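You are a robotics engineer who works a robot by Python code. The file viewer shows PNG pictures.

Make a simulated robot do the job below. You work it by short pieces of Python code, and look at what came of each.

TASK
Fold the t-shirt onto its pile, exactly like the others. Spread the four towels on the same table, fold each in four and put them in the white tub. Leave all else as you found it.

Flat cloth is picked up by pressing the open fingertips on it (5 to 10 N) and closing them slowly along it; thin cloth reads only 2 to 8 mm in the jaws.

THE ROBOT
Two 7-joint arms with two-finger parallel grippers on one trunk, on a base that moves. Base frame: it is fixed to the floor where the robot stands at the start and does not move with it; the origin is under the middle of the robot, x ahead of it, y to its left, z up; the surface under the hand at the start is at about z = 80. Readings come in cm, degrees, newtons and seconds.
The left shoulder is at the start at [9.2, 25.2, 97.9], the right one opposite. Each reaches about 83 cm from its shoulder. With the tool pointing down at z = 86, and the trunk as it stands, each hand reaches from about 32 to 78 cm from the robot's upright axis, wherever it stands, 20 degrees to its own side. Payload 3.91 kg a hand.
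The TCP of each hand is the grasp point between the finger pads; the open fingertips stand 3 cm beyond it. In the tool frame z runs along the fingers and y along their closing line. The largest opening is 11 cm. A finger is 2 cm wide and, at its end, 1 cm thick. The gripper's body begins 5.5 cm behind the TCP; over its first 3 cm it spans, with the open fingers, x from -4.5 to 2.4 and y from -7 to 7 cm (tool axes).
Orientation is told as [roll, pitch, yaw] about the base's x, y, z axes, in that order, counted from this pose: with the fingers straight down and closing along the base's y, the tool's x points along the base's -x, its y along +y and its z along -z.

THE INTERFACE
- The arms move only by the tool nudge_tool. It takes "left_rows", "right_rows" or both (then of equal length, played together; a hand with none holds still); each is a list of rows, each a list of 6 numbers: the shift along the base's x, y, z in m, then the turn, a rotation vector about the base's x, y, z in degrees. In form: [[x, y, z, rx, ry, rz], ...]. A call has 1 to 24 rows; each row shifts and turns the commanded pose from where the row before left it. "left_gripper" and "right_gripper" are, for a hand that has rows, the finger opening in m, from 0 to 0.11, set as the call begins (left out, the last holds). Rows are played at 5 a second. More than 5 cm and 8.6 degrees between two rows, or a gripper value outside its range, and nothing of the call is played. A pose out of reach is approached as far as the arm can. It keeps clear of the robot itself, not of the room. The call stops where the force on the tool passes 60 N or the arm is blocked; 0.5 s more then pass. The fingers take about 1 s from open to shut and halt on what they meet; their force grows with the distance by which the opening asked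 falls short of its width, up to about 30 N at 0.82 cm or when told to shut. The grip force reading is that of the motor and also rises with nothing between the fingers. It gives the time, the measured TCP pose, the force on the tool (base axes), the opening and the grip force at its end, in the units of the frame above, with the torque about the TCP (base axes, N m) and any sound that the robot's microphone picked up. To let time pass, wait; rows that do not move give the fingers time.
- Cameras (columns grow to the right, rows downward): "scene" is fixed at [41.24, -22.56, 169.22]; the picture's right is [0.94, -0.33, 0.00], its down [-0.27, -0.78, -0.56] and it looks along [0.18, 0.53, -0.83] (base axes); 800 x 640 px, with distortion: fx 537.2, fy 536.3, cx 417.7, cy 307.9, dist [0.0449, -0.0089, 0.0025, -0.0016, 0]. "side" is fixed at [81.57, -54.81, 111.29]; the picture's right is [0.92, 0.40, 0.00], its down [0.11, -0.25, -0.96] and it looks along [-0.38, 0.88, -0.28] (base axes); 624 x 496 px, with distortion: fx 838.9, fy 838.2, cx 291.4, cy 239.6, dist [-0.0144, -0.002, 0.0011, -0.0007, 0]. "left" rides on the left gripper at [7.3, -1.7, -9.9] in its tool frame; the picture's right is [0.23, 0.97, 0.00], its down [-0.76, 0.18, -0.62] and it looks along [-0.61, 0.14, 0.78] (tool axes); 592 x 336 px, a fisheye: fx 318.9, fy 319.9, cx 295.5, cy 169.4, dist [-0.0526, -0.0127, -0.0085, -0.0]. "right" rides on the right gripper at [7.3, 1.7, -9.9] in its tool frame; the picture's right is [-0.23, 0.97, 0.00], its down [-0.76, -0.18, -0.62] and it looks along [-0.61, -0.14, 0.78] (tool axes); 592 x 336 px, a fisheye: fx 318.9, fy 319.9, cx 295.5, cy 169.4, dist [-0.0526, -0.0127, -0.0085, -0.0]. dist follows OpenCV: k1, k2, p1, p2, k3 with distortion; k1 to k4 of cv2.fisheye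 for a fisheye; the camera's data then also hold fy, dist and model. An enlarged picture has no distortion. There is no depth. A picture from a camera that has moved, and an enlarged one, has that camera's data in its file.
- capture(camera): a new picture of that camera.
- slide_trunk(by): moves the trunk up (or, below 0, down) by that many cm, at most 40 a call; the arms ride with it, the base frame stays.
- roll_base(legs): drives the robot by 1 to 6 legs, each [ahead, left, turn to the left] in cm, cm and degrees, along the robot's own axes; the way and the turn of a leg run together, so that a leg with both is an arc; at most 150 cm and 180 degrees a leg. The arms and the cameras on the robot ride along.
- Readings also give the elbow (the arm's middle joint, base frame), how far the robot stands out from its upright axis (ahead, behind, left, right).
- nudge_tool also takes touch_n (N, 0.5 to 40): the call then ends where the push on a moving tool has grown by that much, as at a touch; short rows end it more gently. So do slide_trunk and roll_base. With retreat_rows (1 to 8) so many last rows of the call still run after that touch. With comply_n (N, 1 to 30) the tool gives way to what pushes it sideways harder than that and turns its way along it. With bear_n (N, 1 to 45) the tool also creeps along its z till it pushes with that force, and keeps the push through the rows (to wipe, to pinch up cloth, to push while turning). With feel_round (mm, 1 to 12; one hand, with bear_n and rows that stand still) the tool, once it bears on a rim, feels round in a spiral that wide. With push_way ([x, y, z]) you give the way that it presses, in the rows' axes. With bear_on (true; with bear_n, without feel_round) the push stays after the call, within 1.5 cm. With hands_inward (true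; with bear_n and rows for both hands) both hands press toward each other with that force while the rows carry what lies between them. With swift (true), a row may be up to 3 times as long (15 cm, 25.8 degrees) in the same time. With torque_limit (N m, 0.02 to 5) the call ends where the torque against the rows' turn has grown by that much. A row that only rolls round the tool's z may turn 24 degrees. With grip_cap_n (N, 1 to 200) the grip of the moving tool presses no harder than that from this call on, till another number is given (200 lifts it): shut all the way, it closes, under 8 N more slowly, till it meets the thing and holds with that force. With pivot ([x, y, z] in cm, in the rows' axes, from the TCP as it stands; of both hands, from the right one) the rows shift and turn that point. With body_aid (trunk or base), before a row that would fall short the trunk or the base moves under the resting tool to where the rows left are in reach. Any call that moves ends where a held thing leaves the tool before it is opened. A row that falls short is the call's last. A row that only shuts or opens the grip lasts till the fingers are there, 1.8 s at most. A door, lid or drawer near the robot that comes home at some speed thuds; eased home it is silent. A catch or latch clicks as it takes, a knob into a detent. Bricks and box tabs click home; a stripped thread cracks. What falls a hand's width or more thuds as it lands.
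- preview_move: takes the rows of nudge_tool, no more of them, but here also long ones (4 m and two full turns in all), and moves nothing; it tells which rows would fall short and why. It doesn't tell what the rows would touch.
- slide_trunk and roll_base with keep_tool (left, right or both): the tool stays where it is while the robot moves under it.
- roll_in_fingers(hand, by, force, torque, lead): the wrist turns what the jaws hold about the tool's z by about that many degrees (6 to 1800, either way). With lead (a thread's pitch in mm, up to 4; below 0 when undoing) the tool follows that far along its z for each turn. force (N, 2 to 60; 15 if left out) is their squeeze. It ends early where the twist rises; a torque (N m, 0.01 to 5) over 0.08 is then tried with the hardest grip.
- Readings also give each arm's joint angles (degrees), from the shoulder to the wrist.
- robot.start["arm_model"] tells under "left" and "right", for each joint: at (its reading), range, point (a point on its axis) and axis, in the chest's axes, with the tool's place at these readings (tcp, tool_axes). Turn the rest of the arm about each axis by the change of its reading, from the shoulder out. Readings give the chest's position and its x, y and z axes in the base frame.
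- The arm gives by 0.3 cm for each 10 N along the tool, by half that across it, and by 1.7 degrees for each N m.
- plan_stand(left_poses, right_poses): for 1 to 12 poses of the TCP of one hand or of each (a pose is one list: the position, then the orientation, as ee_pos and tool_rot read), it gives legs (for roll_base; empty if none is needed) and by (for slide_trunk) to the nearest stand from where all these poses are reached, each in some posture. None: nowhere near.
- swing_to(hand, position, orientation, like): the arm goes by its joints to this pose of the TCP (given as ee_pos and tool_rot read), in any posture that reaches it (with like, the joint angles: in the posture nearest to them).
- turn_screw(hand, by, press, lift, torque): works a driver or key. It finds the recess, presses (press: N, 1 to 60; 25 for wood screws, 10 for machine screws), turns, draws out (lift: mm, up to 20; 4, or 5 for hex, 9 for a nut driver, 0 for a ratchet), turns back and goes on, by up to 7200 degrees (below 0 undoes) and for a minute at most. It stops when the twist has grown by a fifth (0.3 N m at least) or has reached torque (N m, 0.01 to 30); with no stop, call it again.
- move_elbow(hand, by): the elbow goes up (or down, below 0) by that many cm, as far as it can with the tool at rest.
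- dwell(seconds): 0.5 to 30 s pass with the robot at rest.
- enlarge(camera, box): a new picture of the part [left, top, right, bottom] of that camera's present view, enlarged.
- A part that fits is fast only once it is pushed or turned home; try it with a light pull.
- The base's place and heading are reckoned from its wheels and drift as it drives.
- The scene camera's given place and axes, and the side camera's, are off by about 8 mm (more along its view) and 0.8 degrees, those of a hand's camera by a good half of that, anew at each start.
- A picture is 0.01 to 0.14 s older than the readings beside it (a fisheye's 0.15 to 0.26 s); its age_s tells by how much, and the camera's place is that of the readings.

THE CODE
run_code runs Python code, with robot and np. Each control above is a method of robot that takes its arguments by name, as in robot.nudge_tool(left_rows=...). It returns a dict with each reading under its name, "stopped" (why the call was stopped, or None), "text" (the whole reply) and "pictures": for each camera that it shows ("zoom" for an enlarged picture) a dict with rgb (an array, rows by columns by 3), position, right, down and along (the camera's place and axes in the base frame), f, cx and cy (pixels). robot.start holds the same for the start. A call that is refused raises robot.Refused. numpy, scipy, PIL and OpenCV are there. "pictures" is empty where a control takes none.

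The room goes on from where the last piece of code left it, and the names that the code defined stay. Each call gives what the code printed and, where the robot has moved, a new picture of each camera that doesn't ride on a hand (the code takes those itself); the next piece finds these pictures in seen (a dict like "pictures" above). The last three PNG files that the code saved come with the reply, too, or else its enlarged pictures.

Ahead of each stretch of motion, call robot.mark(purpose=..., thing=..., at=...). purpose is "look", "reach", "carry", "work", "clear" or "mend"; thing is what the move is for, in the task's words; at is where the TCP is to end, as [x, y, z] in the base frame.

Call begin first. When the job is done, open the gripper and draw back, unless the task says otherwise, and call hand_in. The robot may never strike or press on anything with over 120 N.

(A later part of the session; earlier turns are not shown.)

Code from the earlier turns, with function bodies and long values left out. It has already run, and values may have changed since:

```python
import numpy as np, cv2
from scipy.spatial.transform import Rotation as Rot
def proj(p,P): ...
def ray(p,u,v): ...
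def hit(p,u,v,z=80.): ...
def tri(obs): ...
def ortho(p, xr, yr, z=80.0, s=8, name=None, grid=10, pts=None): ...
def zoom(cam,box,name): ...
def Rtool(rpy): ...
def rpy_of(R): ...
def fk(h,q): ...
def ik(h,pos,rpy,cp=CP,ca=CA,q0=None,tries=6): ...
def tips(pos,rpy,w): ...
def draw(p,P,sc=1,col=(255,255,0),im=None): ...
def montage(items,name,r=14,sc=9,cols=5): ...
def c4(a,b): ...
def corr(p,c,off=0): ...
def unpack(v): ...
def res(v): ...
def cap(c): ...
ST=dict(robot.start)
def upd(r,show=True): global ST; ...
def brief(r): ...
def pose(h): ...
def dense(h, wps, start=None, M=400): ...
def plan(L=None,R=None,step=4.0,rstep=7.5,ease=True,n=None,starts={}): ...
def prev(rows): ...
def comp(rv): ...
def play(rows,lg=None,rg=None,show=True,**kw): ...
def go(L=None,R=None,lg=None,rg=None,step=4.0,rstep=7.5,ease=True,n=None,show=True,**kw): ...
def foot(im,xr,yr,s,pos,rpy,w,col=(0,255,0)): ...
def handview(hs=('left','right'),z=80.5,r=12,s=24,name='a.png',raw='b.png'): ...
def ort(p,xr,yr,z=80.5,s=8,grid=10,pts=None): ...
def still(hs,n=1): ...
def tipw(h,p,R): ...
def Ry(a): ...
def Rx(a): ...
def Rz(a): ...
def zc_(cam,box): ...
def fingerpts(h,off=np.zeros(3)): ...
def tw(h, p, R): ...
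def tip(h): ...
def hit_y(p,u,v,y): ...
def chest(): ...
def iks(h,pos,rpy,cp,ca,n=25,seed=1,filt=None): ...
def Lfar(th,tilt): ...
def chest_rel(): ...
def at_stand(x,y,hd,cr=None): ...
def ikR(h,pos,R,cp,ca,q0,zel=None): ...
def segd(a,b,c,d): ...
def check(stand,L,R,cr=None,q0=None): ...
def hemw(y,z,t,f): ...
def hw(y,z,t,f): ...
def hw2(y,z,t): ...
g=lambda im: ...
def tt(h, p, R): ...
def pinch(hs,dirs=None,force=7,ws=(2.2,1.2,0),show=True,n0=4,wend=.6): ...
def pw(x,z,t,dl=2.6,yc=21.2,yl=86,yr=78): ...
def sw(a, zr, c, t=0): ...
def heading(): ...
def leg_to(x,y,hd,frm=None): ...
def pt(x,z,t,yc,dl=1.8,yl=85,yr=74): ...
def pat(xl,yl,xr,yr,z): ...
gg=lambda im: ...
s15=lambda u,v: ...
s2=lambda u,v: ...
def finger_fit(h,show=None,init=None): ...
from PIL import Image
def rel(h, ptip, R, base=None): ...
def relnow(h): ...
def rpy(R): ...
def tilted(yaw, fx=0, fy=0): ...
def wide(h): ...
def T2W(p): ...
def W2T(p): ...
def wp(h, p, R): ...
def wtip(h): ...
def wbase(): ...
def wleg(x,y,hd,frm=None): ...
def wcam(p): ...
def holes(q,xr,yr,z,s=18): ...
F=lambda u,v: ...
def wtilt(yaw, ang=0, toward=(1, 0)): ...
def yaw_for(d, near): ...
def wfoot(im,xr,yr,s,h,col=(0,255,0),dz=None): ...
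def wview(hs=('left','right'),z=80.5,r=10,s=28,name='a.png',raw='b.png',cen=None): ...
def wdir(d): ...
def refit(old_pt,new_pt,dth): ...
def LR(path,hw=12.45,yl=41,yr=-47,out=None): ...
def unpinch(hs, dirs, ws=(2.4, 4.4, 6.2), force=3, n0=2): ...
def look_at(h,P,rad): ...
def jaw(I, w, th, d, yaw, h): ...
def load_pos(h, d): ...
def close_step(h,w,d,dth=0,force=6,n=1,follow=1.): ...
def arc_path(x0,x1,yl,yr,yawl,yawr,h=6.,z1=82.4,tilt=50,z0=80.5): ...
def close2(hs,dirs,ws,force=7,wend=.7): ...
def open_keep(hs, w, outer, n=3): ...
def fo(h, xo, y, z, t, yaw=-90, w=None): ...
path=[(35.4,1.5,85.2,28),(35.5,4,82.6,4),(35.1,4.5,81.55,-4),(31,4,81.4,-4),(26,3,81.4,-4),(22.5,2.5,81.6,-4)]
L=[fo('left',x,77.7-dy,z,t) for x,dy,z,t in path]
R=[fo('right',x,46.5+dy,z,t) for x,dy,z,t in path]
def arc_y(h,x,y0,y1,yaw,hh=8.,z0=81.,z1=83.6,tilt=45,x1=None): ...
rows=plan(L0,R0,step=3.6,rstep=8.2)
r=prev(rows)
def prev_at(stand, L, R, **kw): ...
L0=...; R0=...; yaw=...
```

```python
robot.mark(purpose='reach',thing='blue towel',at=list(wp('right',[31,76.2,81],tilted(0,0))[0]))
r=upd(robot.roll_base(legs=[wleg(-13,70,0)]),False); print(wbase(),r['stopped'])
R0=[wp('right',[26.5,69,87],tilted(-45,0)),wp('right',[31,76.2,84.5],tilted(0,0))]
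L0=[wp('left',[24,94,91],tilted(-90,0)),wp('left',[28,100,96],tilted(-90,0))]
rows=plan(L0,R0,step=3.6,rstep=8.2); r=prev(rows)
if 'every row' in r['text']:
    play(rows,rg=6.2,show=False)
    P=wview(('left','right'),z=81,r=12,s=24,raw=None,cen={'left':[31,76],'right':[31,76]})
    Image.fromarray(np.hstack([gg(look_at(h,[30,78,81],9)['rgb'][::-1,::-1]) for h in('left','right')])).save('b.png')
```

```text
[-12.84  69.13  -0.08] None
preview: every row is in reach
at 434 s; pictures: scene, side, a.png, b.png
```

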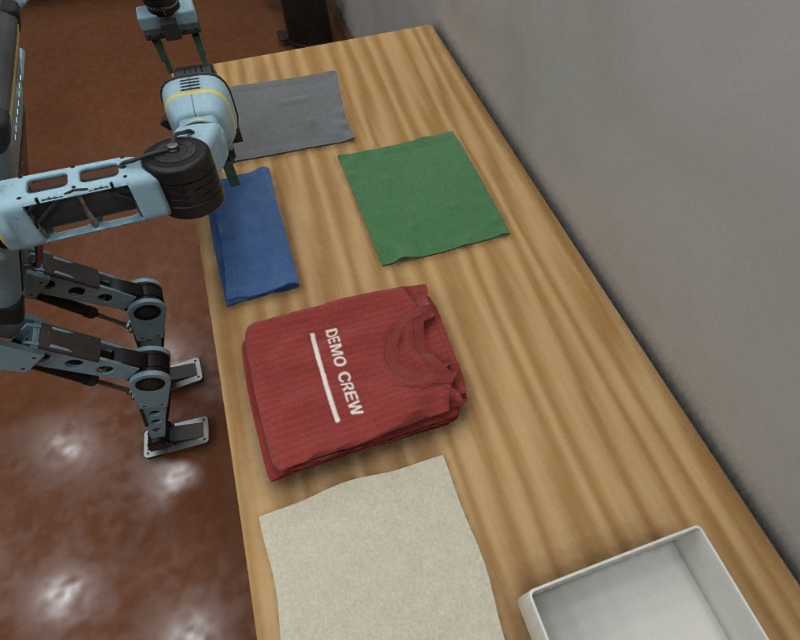

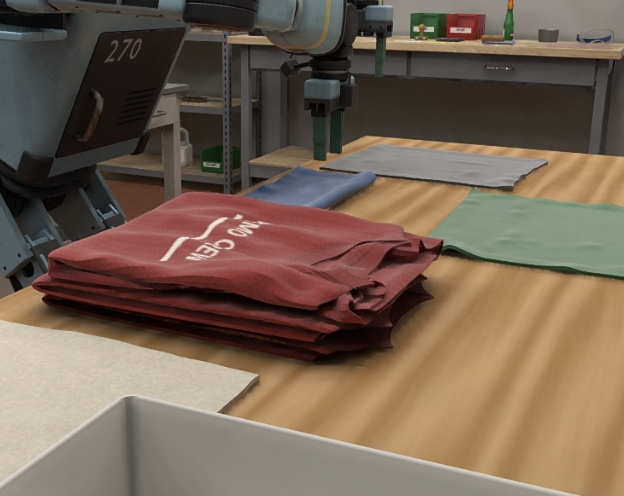

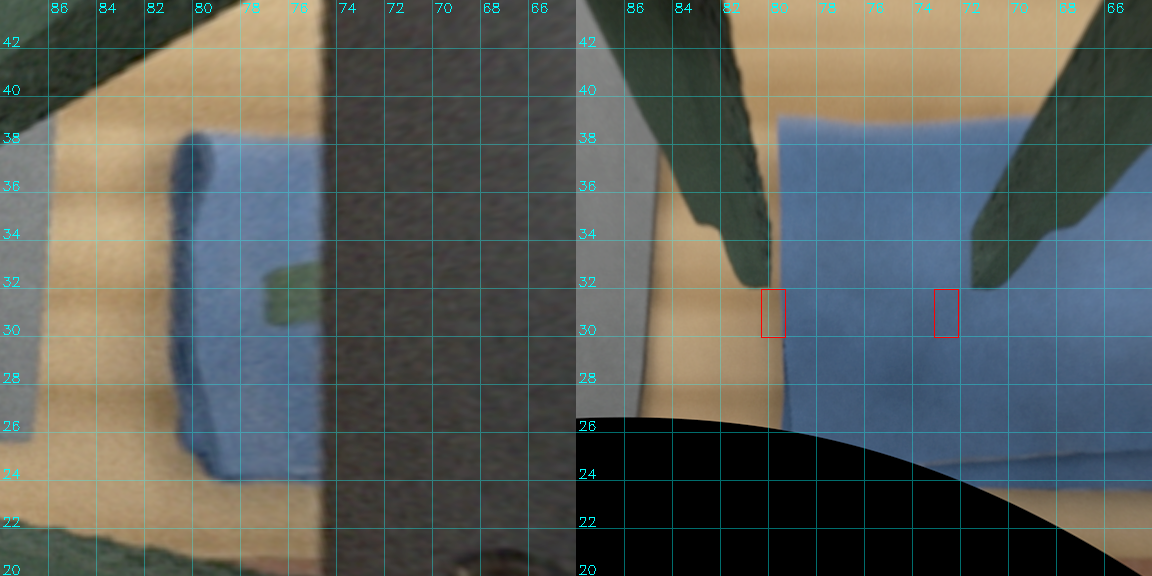

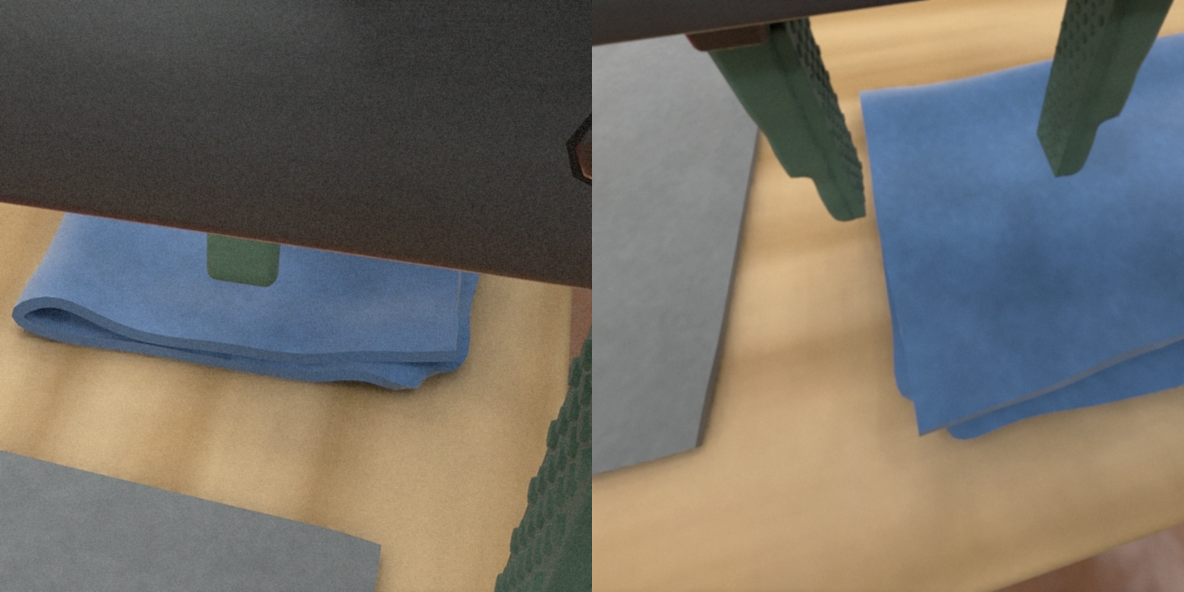

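```python
t=wtip('right')
go(None,[wp('right',[31,t[1]-1.0,81.0],tilted(0,0,-.8))],step=2,show=False)
play(still(['right'],2),bear_n=8,show=False); dY=np.array([0,1.])
print(wtip('right'),ST['right_ft_force'],load_pos('right',dY))
lp=load_pos('right',dY)
close_step('right',4.8,dY,float(np.clip(-lp*.35,-1,1)),force=8)
close_step('right',3.5,dY,0,force=8)
Image.fromarray(np.hstack([gg(look_at(h,[31,76,81],8)['rgb'][::-1,::-1]) for h in('left','right')])).save('b.png')
```

```text
[31.06 75.18 80.72] [0.7, -0.4, 5.0] 0.7496131509986268
right 4.8 [31.01 74.6  80.65] w 4.73 F [0.5, 1.7, 6.9] load at -0.2 g 0.6
right 3.5 [31.   73.97 80.64] w 3.49 F [0.1, 2.0, 7.7] load at 0.1 g 0.8
at 437 s; pictures: scene, side, b.png
```

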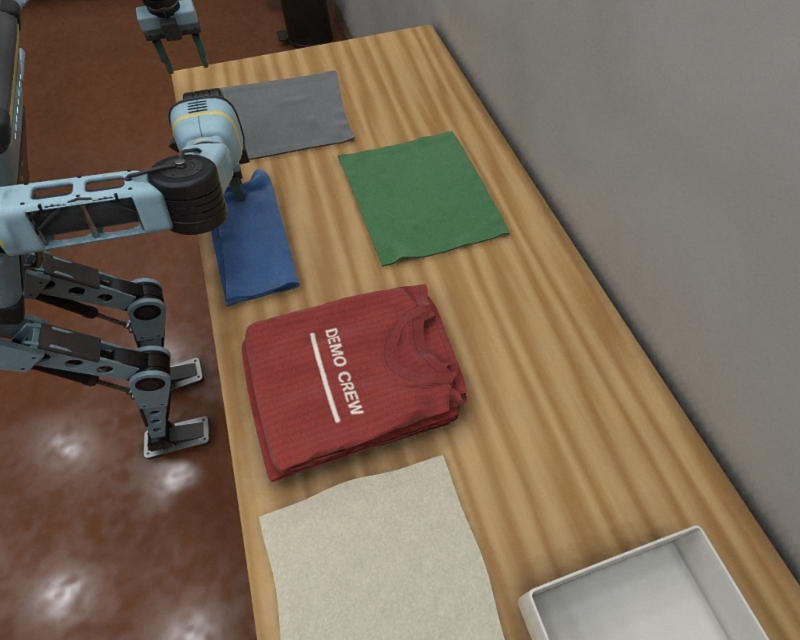

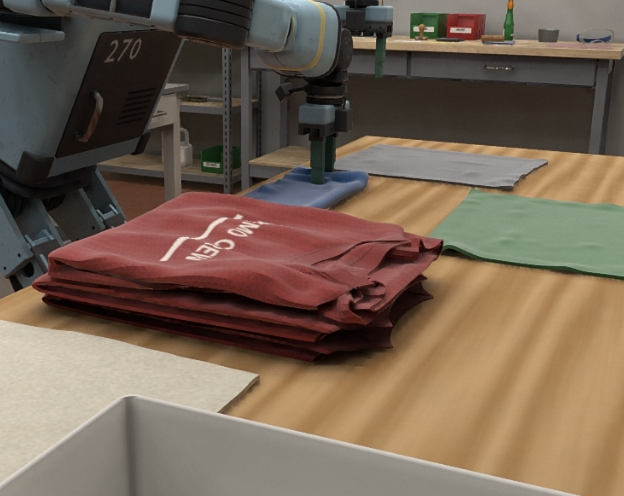

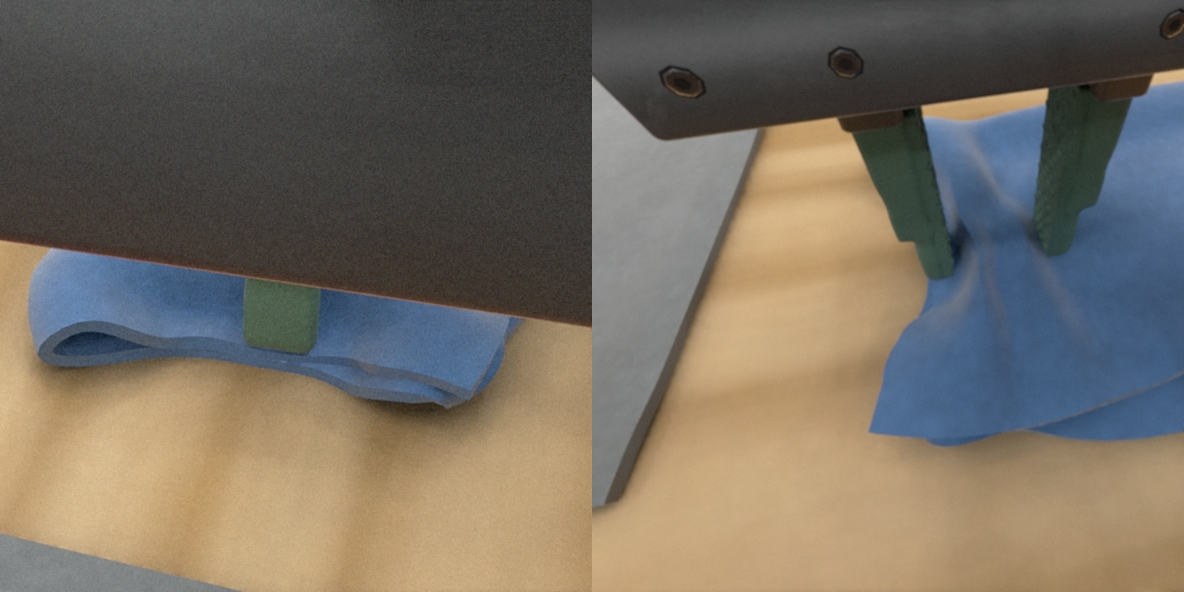

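```python
close_step('right',2.3,dY,0,force=8)
close_step('right',0,dY,0,force=8,n=3,follow=.6)
im0=np.hstack([gg(look_at(h,[31,74,81],8)['rgb'][::-1,::-1]) for h in('left','right')])
t=wtip('right'); print(t)
R1=arc_y('right',31,t[1],51.8,0,hh=8,z0=80.7)
robot.mark(purpose='work',thing='blue towel',at=list(R1[-1][0]))
r=go(None,R1[:1],step=1.6)
im1=np.hstack([gg(look_at(h,[31,73,83],9)['rgb'][::-1,::-1]) for h in('left','right')])
Image.fromarray(np.vstack([im0,im1])).save('b.png')
q=zc_('side',[240,120,400,230]); Image.fromarray(g(q['rgb'])).save('c.png')
```

```text
right 2.3 [31.03 73.37 80.67] w 2.33 F [0.0, 2.0, 7.2] load at -0.6 g 1.3
right 0 [31.03 72.81 80.71] w 1.17 F [1.2, 1.5, 6.8] load at -0.0 g 29.6
[31.03 72.81 80.71]
t 440.5 stopped: None
  left [35.93, 96.48, 98.79] [0.0, 0.1, -94.9] F [0.2, -0.5, 0.0] w 6.49 g 0.2 el [19.3, 122.32, 115.21]
  right [36.43, 67.82, 87.29] [-0.5, 0.0, -5.0] F [0.4, -0.3, 0.3] w 1.16 g 29.0 el [29.79, 38.3, 111.41]
   right joints allow a turn about the tool's z of: [260.0, -80.0] | stops so far: 1
at 441 s; pictures: scene, side, b.png, c.png
```

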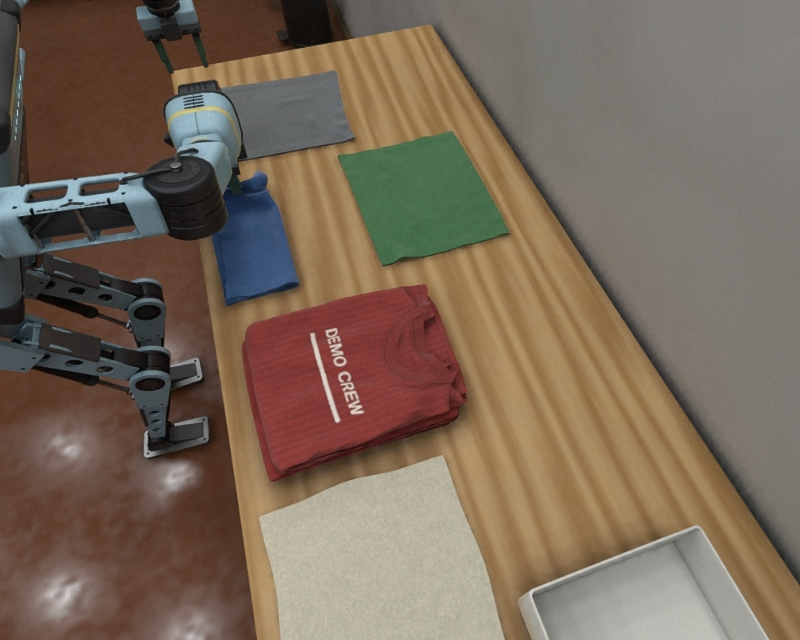

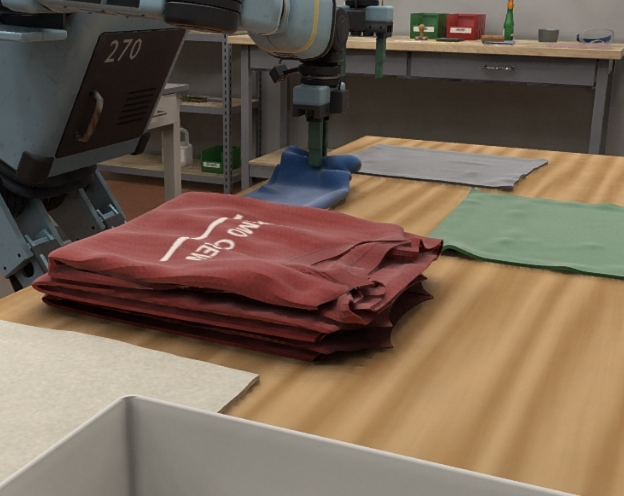

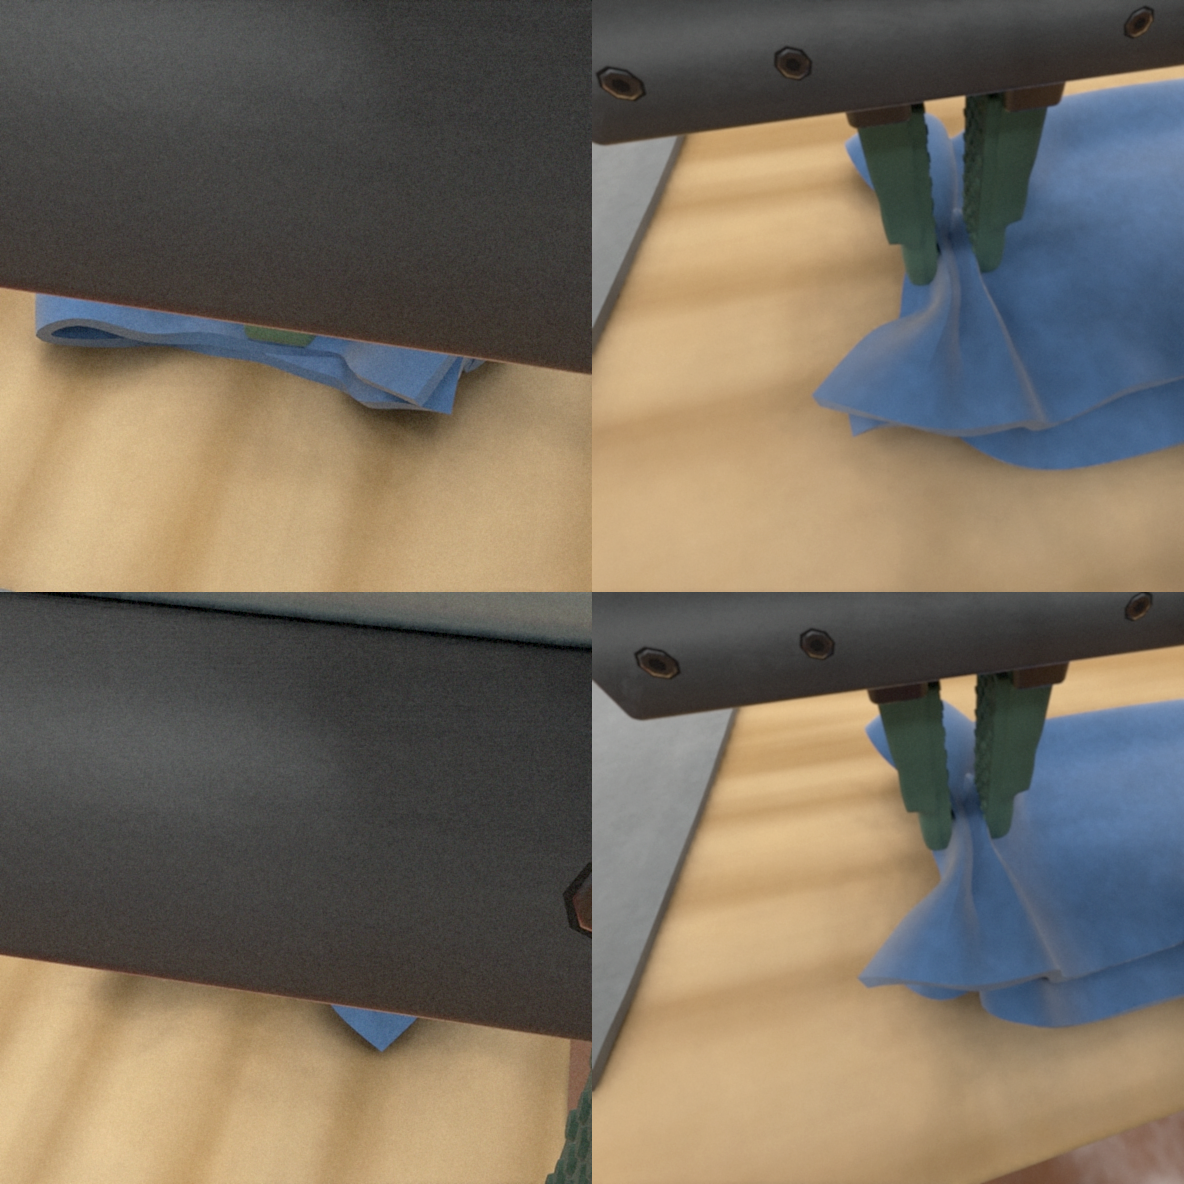

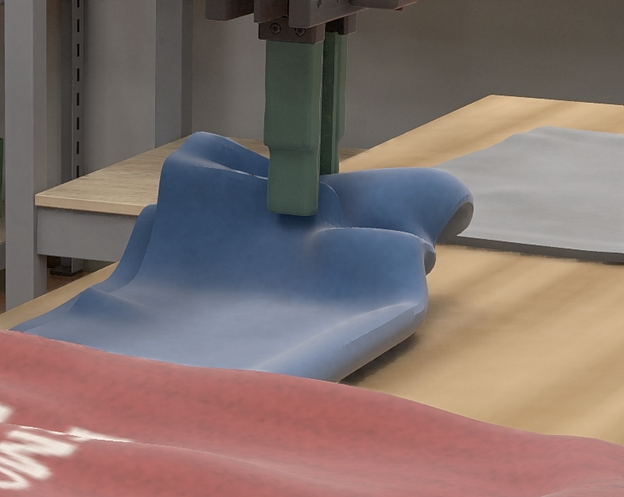

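```python
R1=arc_y('right',31,72.8,51.6,0,hh=8.3,z0=80.7,z1=83.7,tilt=45)
r=go(None,R1[1:],step=2.2,rstep=7); print(wtip('right'))
ps=cap('scene'); ims=[g(ort(ps,(15,50),(36,80),81.5,12,grid=10))]
ims.append(g(ort(wcam(wide('right')),(15,50),(36,80),81.5,12,grid=10)))
Image.fromarray(np.hstack(ims)).save('a.png')
Image.fromarray(gg(look_at('right',[30,53,82],11)['rgb'][::-1,::-1])).save('b.png')
q=zc_('side',[190,120,400,260]); Image.fromarray(g(q['rgb'])).save('c.png')
```

```text
t 443.7 stopped: None
  left [35.92, 96.49, 98.78] [0.0, 0.1, -94.9] F [-0.2, -0.4, 0.3] w 6.49 g 0.0 el [19.3, 122.31, 115.3]
  right [34.47, 45.82, 86.1] [45.1, -0.1, -4.9] F [0.4, 1.4, 1.0] w 1.05 g 25.6 el [9.62, 13.89, 106.41]
   right joints allow a turn about the tool's z of: [350.0, -20.0] | stops so far: 1
[31.01 51.54 83.68]
at 444 s; pictures: scene, side, a.png, b.png, c.png
```

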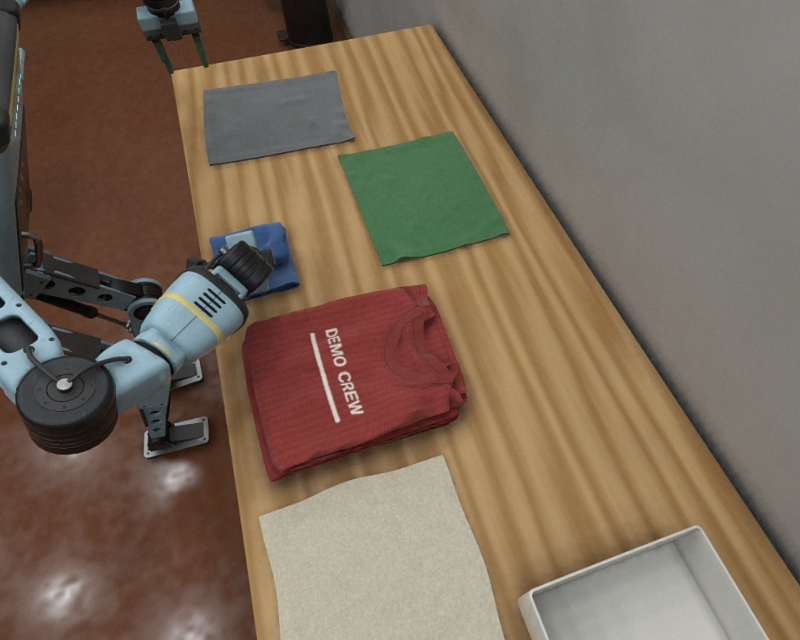

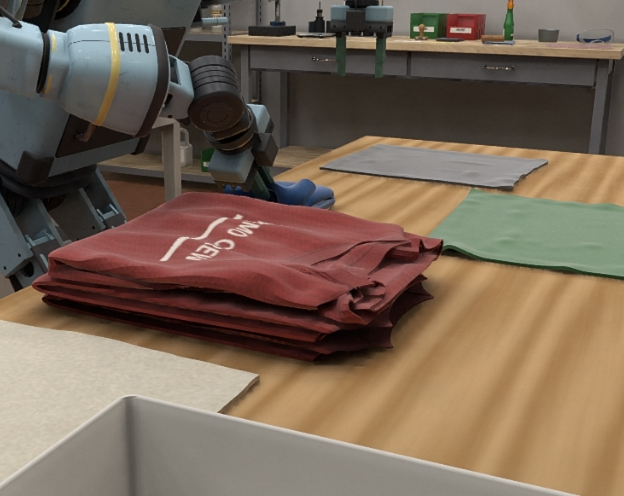

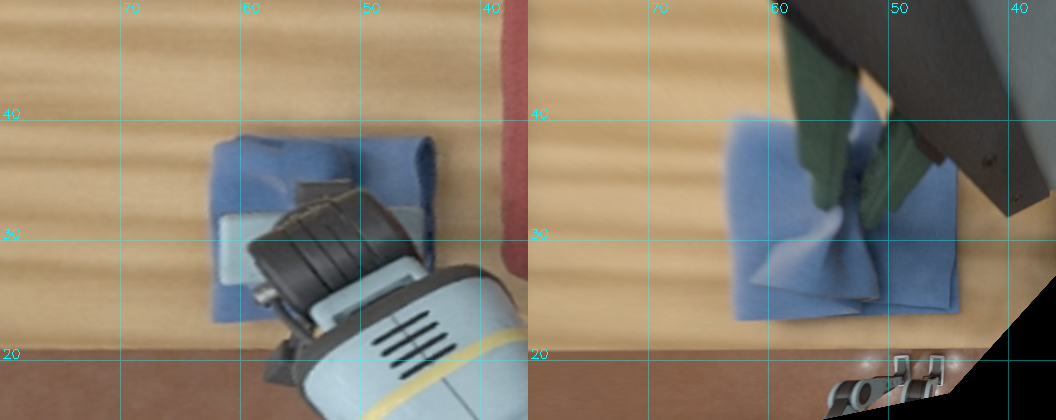

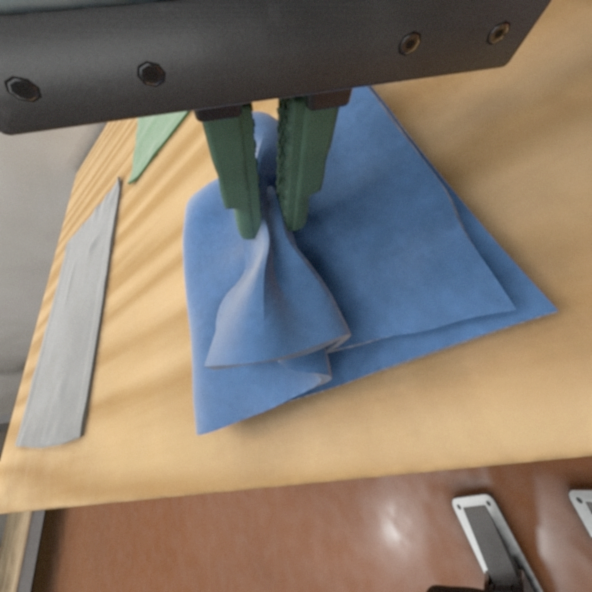

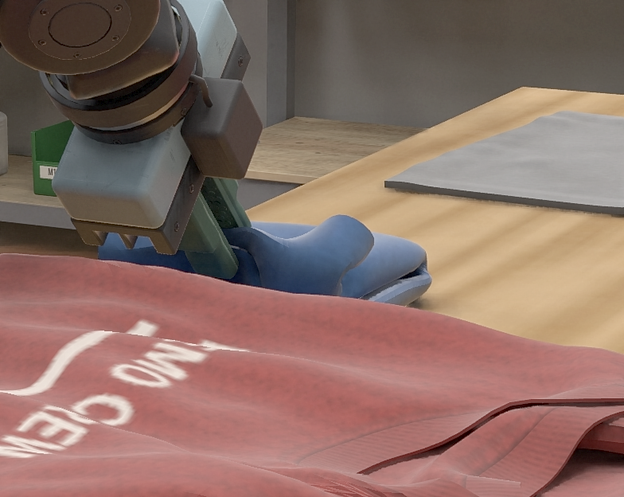

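```python
open_keep(['right'],5.0,(0,.7,.7))
ps=cap('scene'); ims=[g(ort(ps,(15,50),(36,80),81.5,12,grid=10))]
ims.append(g(ort(wcam(wide('right')),(15,50),(36,80),82.5,12,grid=10)))
Image.fromarray(np.hstack(ims)).save('a.png')
Image.fromarray(gg(look_at('right',[30,53,82],11)['rgb'][::-1,::-1])).save('b.png')
q=zc_('side',[190,120,400,260]); Image.fromarray(g(q['rgb'])).save('c.png')
```

```text
at 445 s; pictures: scene, side, a.png, b.png, c.png
```

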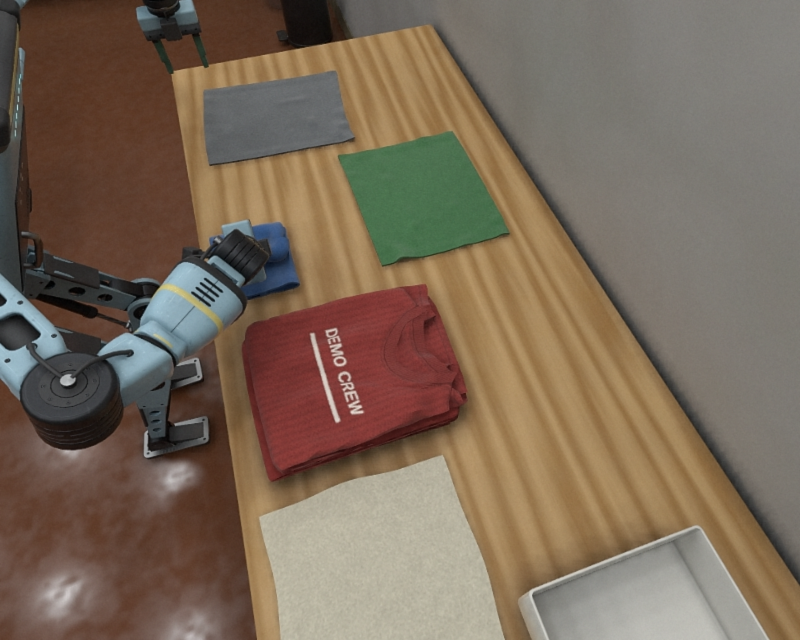

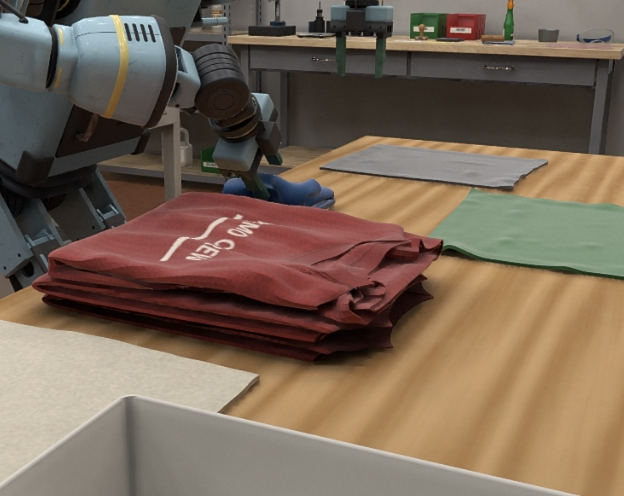

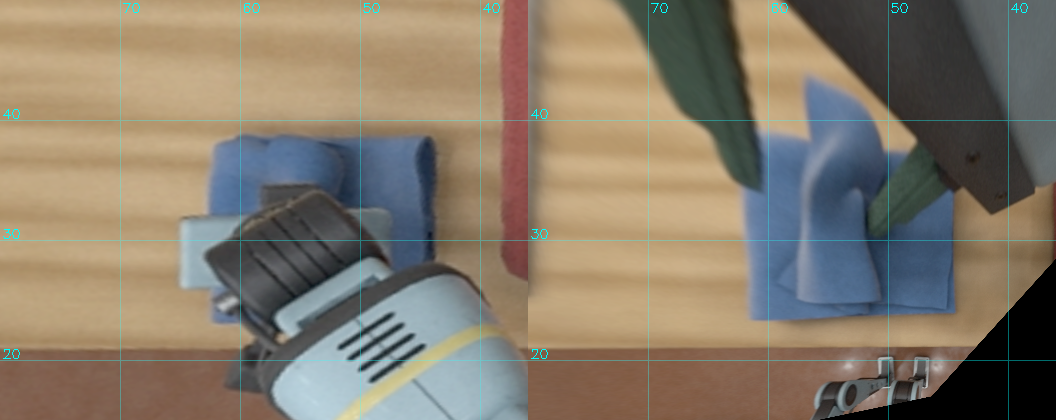

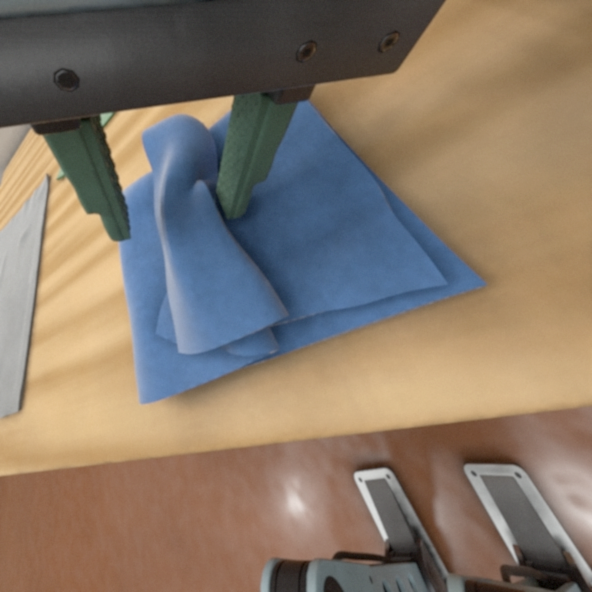

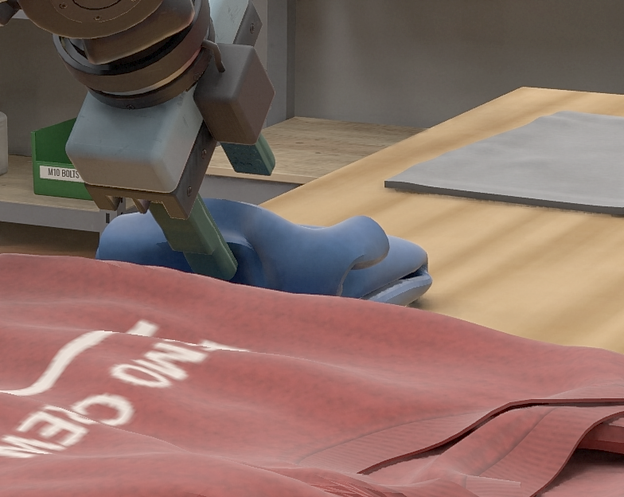

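```python
t=wtip('right'); Rs=tilted(-90,0)
R=[wp('right',t+[0,-.5,3],tilted(-12,0,38)),wp('right',[30.2,57,89.5],tilted(-52,0,15)),wp('right',[29.8,59.6,86.5],tilted(-84,0,2)),wp('right',[29.8,59.4,83.4],Rs)]
R2=[wp('right',[29.8,56,82.7],Rs),wp('right',[29.8,51,82.45],Rs),wp('right',[29.8,44,82.45],Rs),wp('right',[29.8,42.3,83.5],Rs),wp('right',[29.8,42.3,88],Rs)]
r=prev(plan(None,R+R2,step=2.5))
if 'every row' in r['text']:
    go(None,R,rg=5.6,step=2.5,rstep=8.3,show=False); print(wtip('right'),ST['right_ft_force'])
    q0=zc_('side',[190,120,400,260])
    go(None,R2,step=1.8)
    ps=cap('scene'); ims=[g(ort(ps,(15,50),(36,80),81.5,12,grid=10))]
    ims.append(g(ort(wcam(wide('right')),(15,50),(36,80),82,12,grid=10)))
    Image.fromarray(np.hstack(ims)).save('a.png')
    Image.fromarray(gg(wide('right')['rgb'][::-1,::-1])).save('b.png')
    q=zc_('side',[190,120,400,260]); Image.fromarray(np.hstack([g(q0['rgb']),g(q['rgb'])])).save('c.png')
```

```text
preview: every row is in reach
[29.81 59.34 83.41] [0.1, 0.3, 0.7]
t 450.8 stopped: None
  left [35.93, 96.48, 98.79] [0.0, 0.1, -94.9] F [0.2, -0.5, -0.4] w 6.49 g 0.0 el [19.3, 122.3, 115.21]
  right [32.59, 38.82, 91.36] [0.0, -0.1, -94.9] F [0.3, 0.4, 1.1] w 5.54 g 0.2 el [13.39, 14.91, 113.99]
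   right joints allow a turn about the tool's z of: [200.0, -140.0] | stops so far: 1
at 451 s; pictures: scene, side, a.png, b.png, c.png
```

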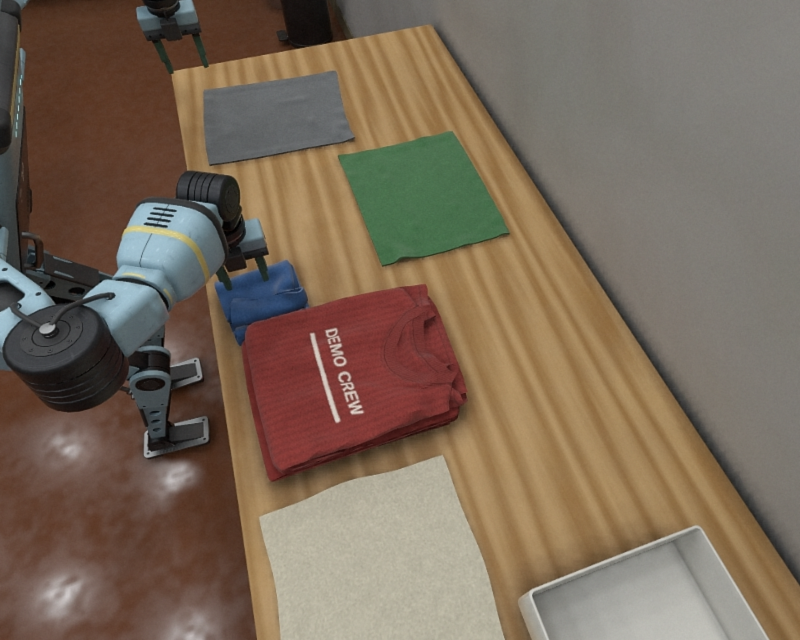

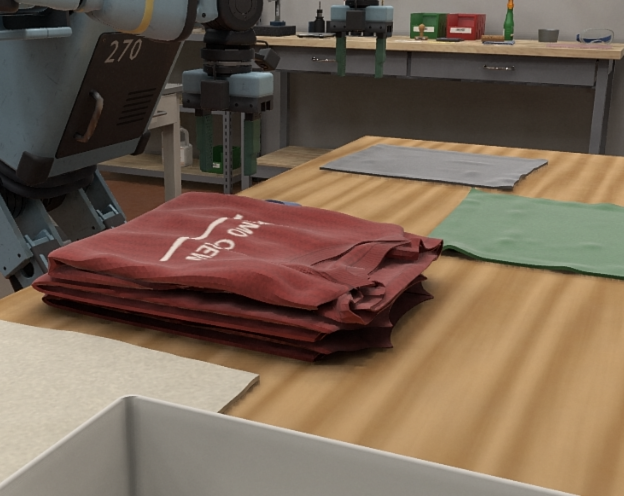

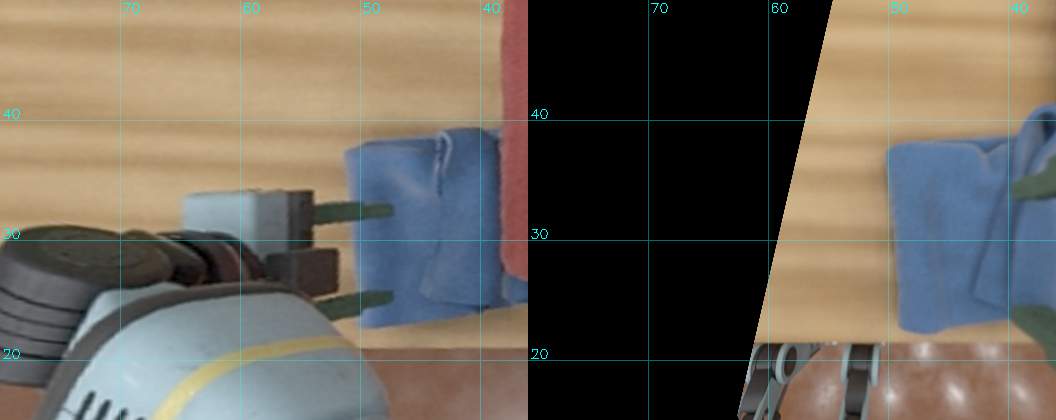

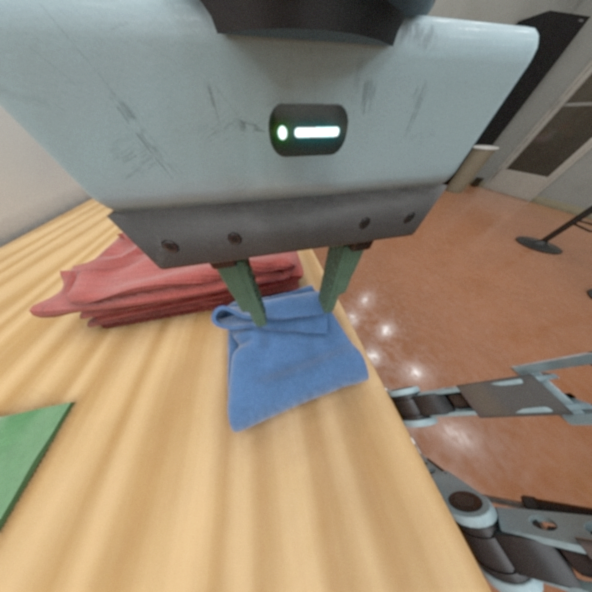

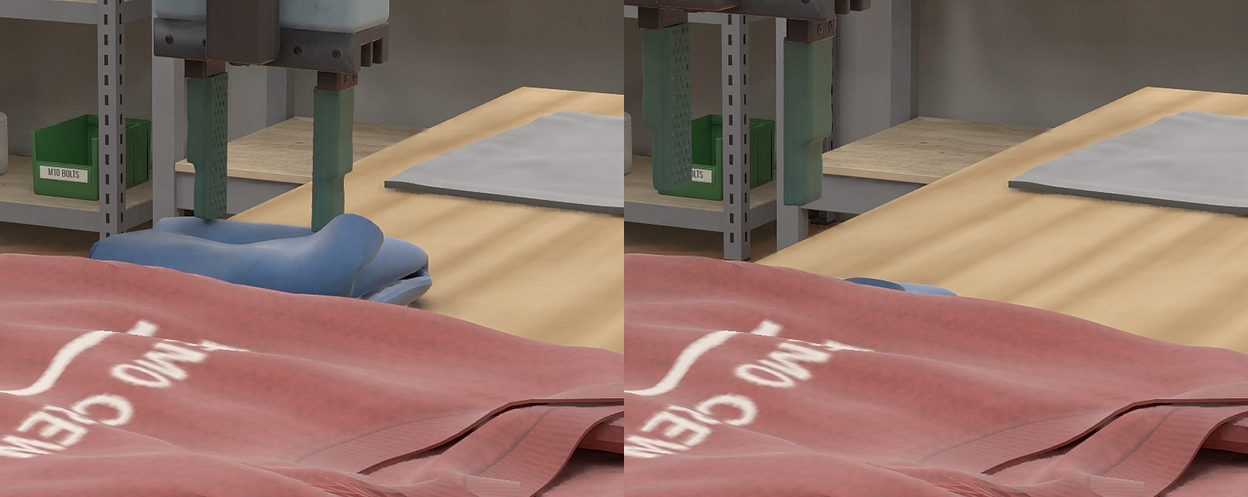

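```python
Image.fromarray(np.hstack([gg(look_at('right',[31,40,82],10)['rgb'][::-1,::-1]),cv2.resize(gg(zc_('scene',[200,250,330,360])['rgb']),(740,592))])).save('a.png')
ps=cap('scene'); Image.fromarray(g(ort(ps,(15,70),(0,60),86,12,grid=10))).save('b.png')
```

```text
at 451 s; pictures: a.png, b.png
```

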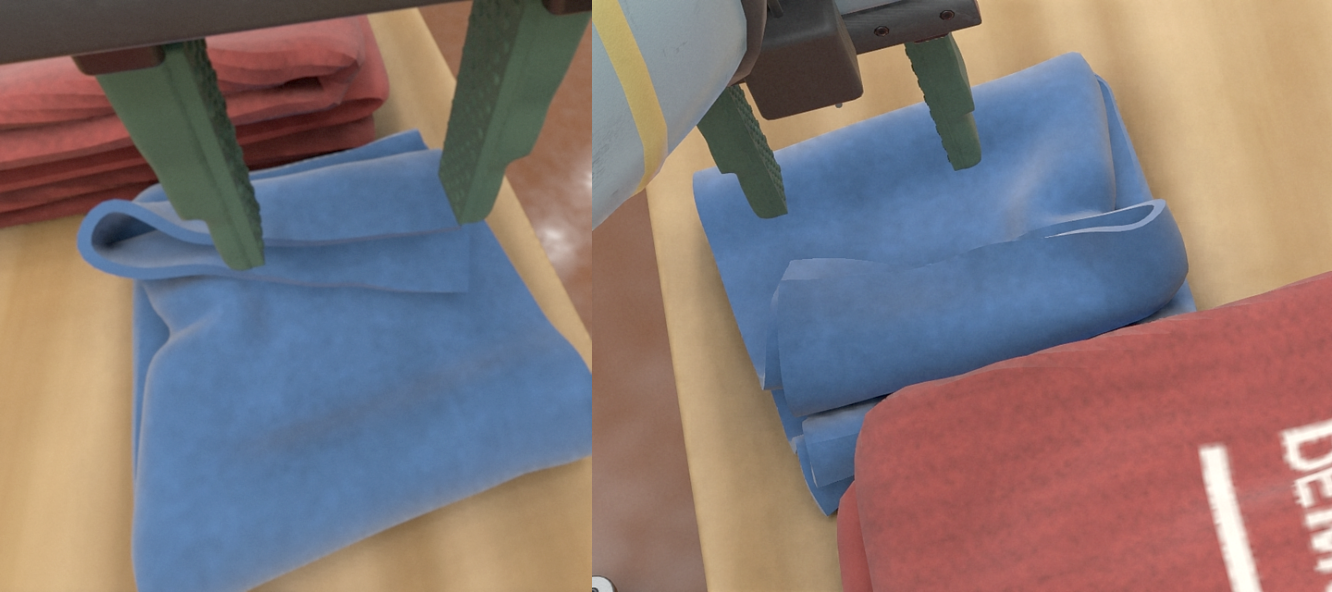

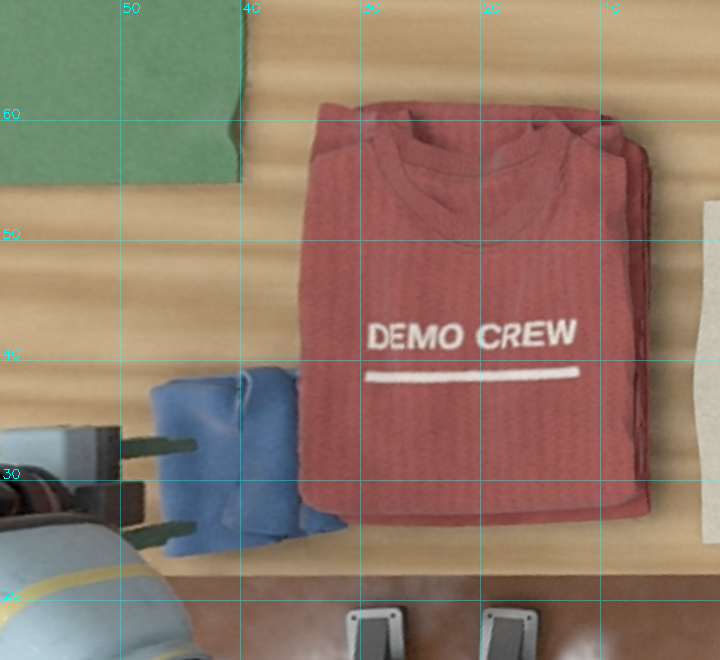

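```python
Rp=tilted(0,0,4.5)
R=[wp('right',[30.5,44,87.5],tilted(-45,0,2)),wp('right',[31.2,45.2,85],tilted(-5,0,4)),wp('right',[31.3,45.2,82.2],Rp)]
robot.mark(purpose='mend',thing='blue towel',at=list(wp('right',[31.5,61,81.5],Rp)[0]))
rows=plan(None,R,step=2.5,rstep=8.3); r=prev(rows)
if 'every row' in r['text']:
    play(rows,rg=.4,show=False)
    play(still(['right'],3),bear_n=4,show=False); print(wtip('right'),ST['right_ft_force'])
    t=wtip('right')
    go(None,[wp('right',t+[.5,16,0],Rp)],step=2.6,bear_n=4); print(wtip('right'))
    Image.fromarray(gg(look_at('right',[31,57,82],11)['rgb'][::-1,::-1])).save('b.png')
    Image.fromarray(g(ort(wcam(wide('right')),(15,50),(36,80),82,12,grid=10))).save('a.png')
```

```text
preview: every row is in reach
[31.3  45.23 81.95] [0.6, 0.5, 1.3]
t 457.3 stopped: None
  left [35.93, 96.48, 98.78] [0.0, 0.1, -94.9] F [0.1, -0.4, -0.3] w 6.49 g 0.0 el [19.3, 122.3, 115.21]
  right [36.28, 57.32, 85.27] [4.3, -0.2, -5.2] F [0.3, -0.5, 1.4] w 0.41 g 0.0 el [25.59, 27.3, 109.4]
   right joints allow a turn about the tool's z of: [280.0, -70.0] | stops so far: 1
[31.82 61.25 81.98]
at 457 s; pictures: scene, side, b.png, a.png
```

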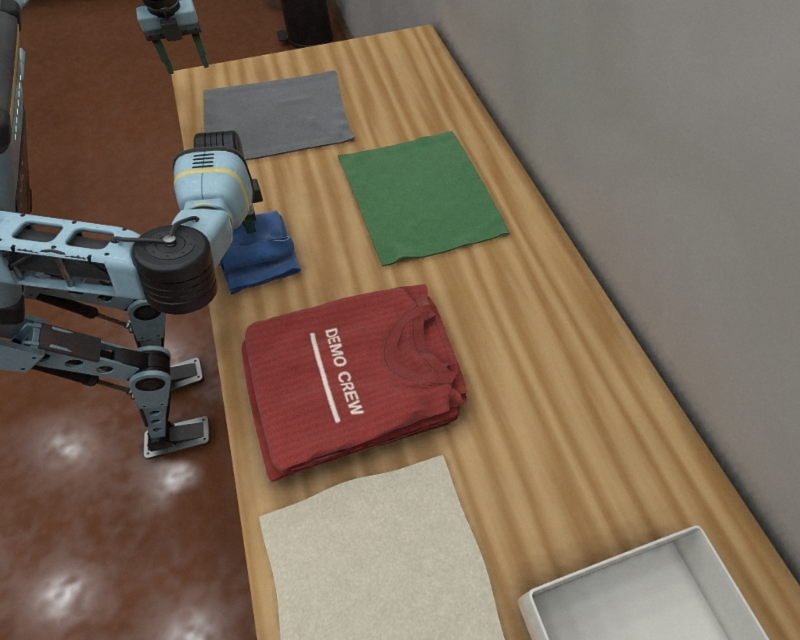

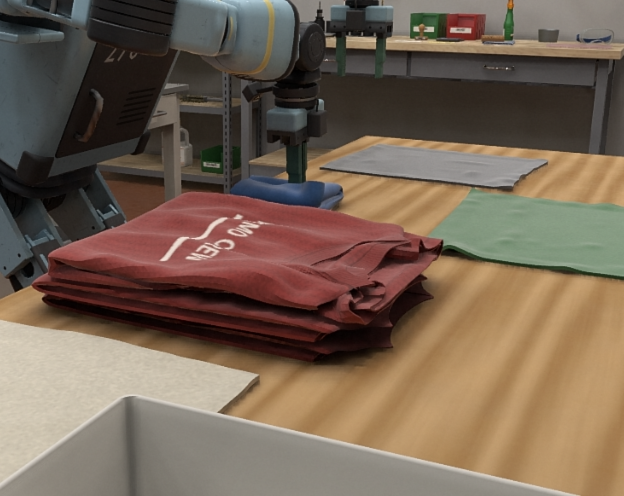

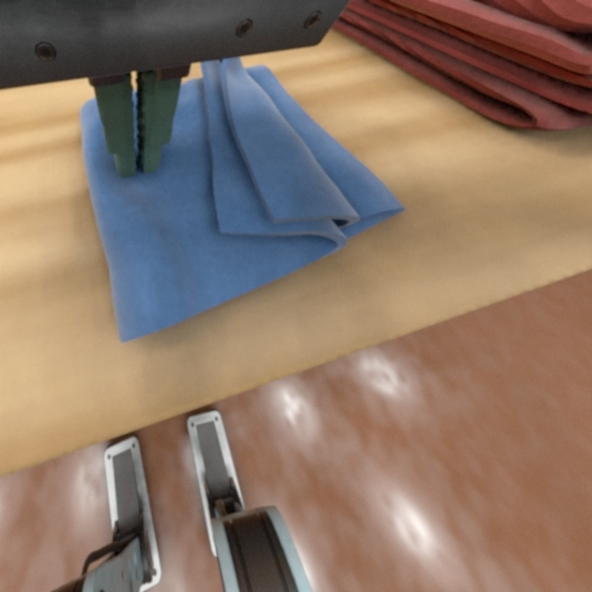

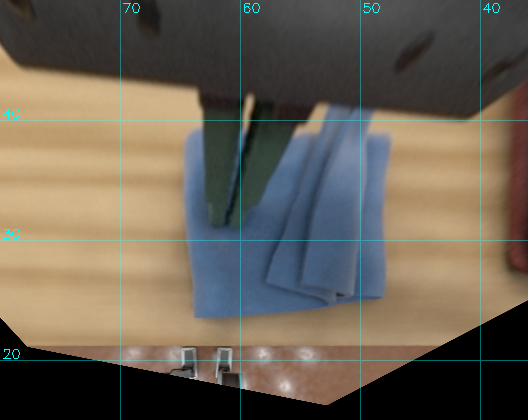

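```python
def two(h,A,B,yaw):
    # pose and opening that put the fingertips' middles at A and B (world)
    A=np.array(A,float);B=np.array(B,float); v=B-A; n=np.linalg.norm(v); y=v/n
    R0=Rtool([0,0,yaw_for(y[:2],yaw)]); y0=R0[:,1]*np.sign(R0[:2,1]@y[:2])
    ax=np.cross(y0,y); Rm=Rot.from_rotvec(ax/max(np.linalg.norm(ax),1e-9)*np.arcsin(np.linalg.norm(ax))).as_matrix()@R0
    return wp(h,(A+B)/2,Rm),n-1
w1,g1=two('right',[31.5,48.8,80.85],[31.5,57.9,82.05],0)
t=wtip('right')
go(None,[wp('right',t+[0,-.5,3.2],Rp)],step=2,show=False)
go(None,[(w1[0]+[0,0,3.6],w1[1]),w1],rg=g1,step=2,show=False)
play(still(['right'],3),bear_n=4,show=False); print(wtip('right'),ST['right_ft_force'],load_pos('right',(0,-1)))
Image.fromarray(gg(look_at('right',[31,54,82],10)['rgb'][::-1,::-1])).save('b.png')
```

```text
[31.5  53.37 81.4 ] [0.6, 0.7, 2.8] 6.651801994219942
at 461 s; pictures: scene, side, b.png
```

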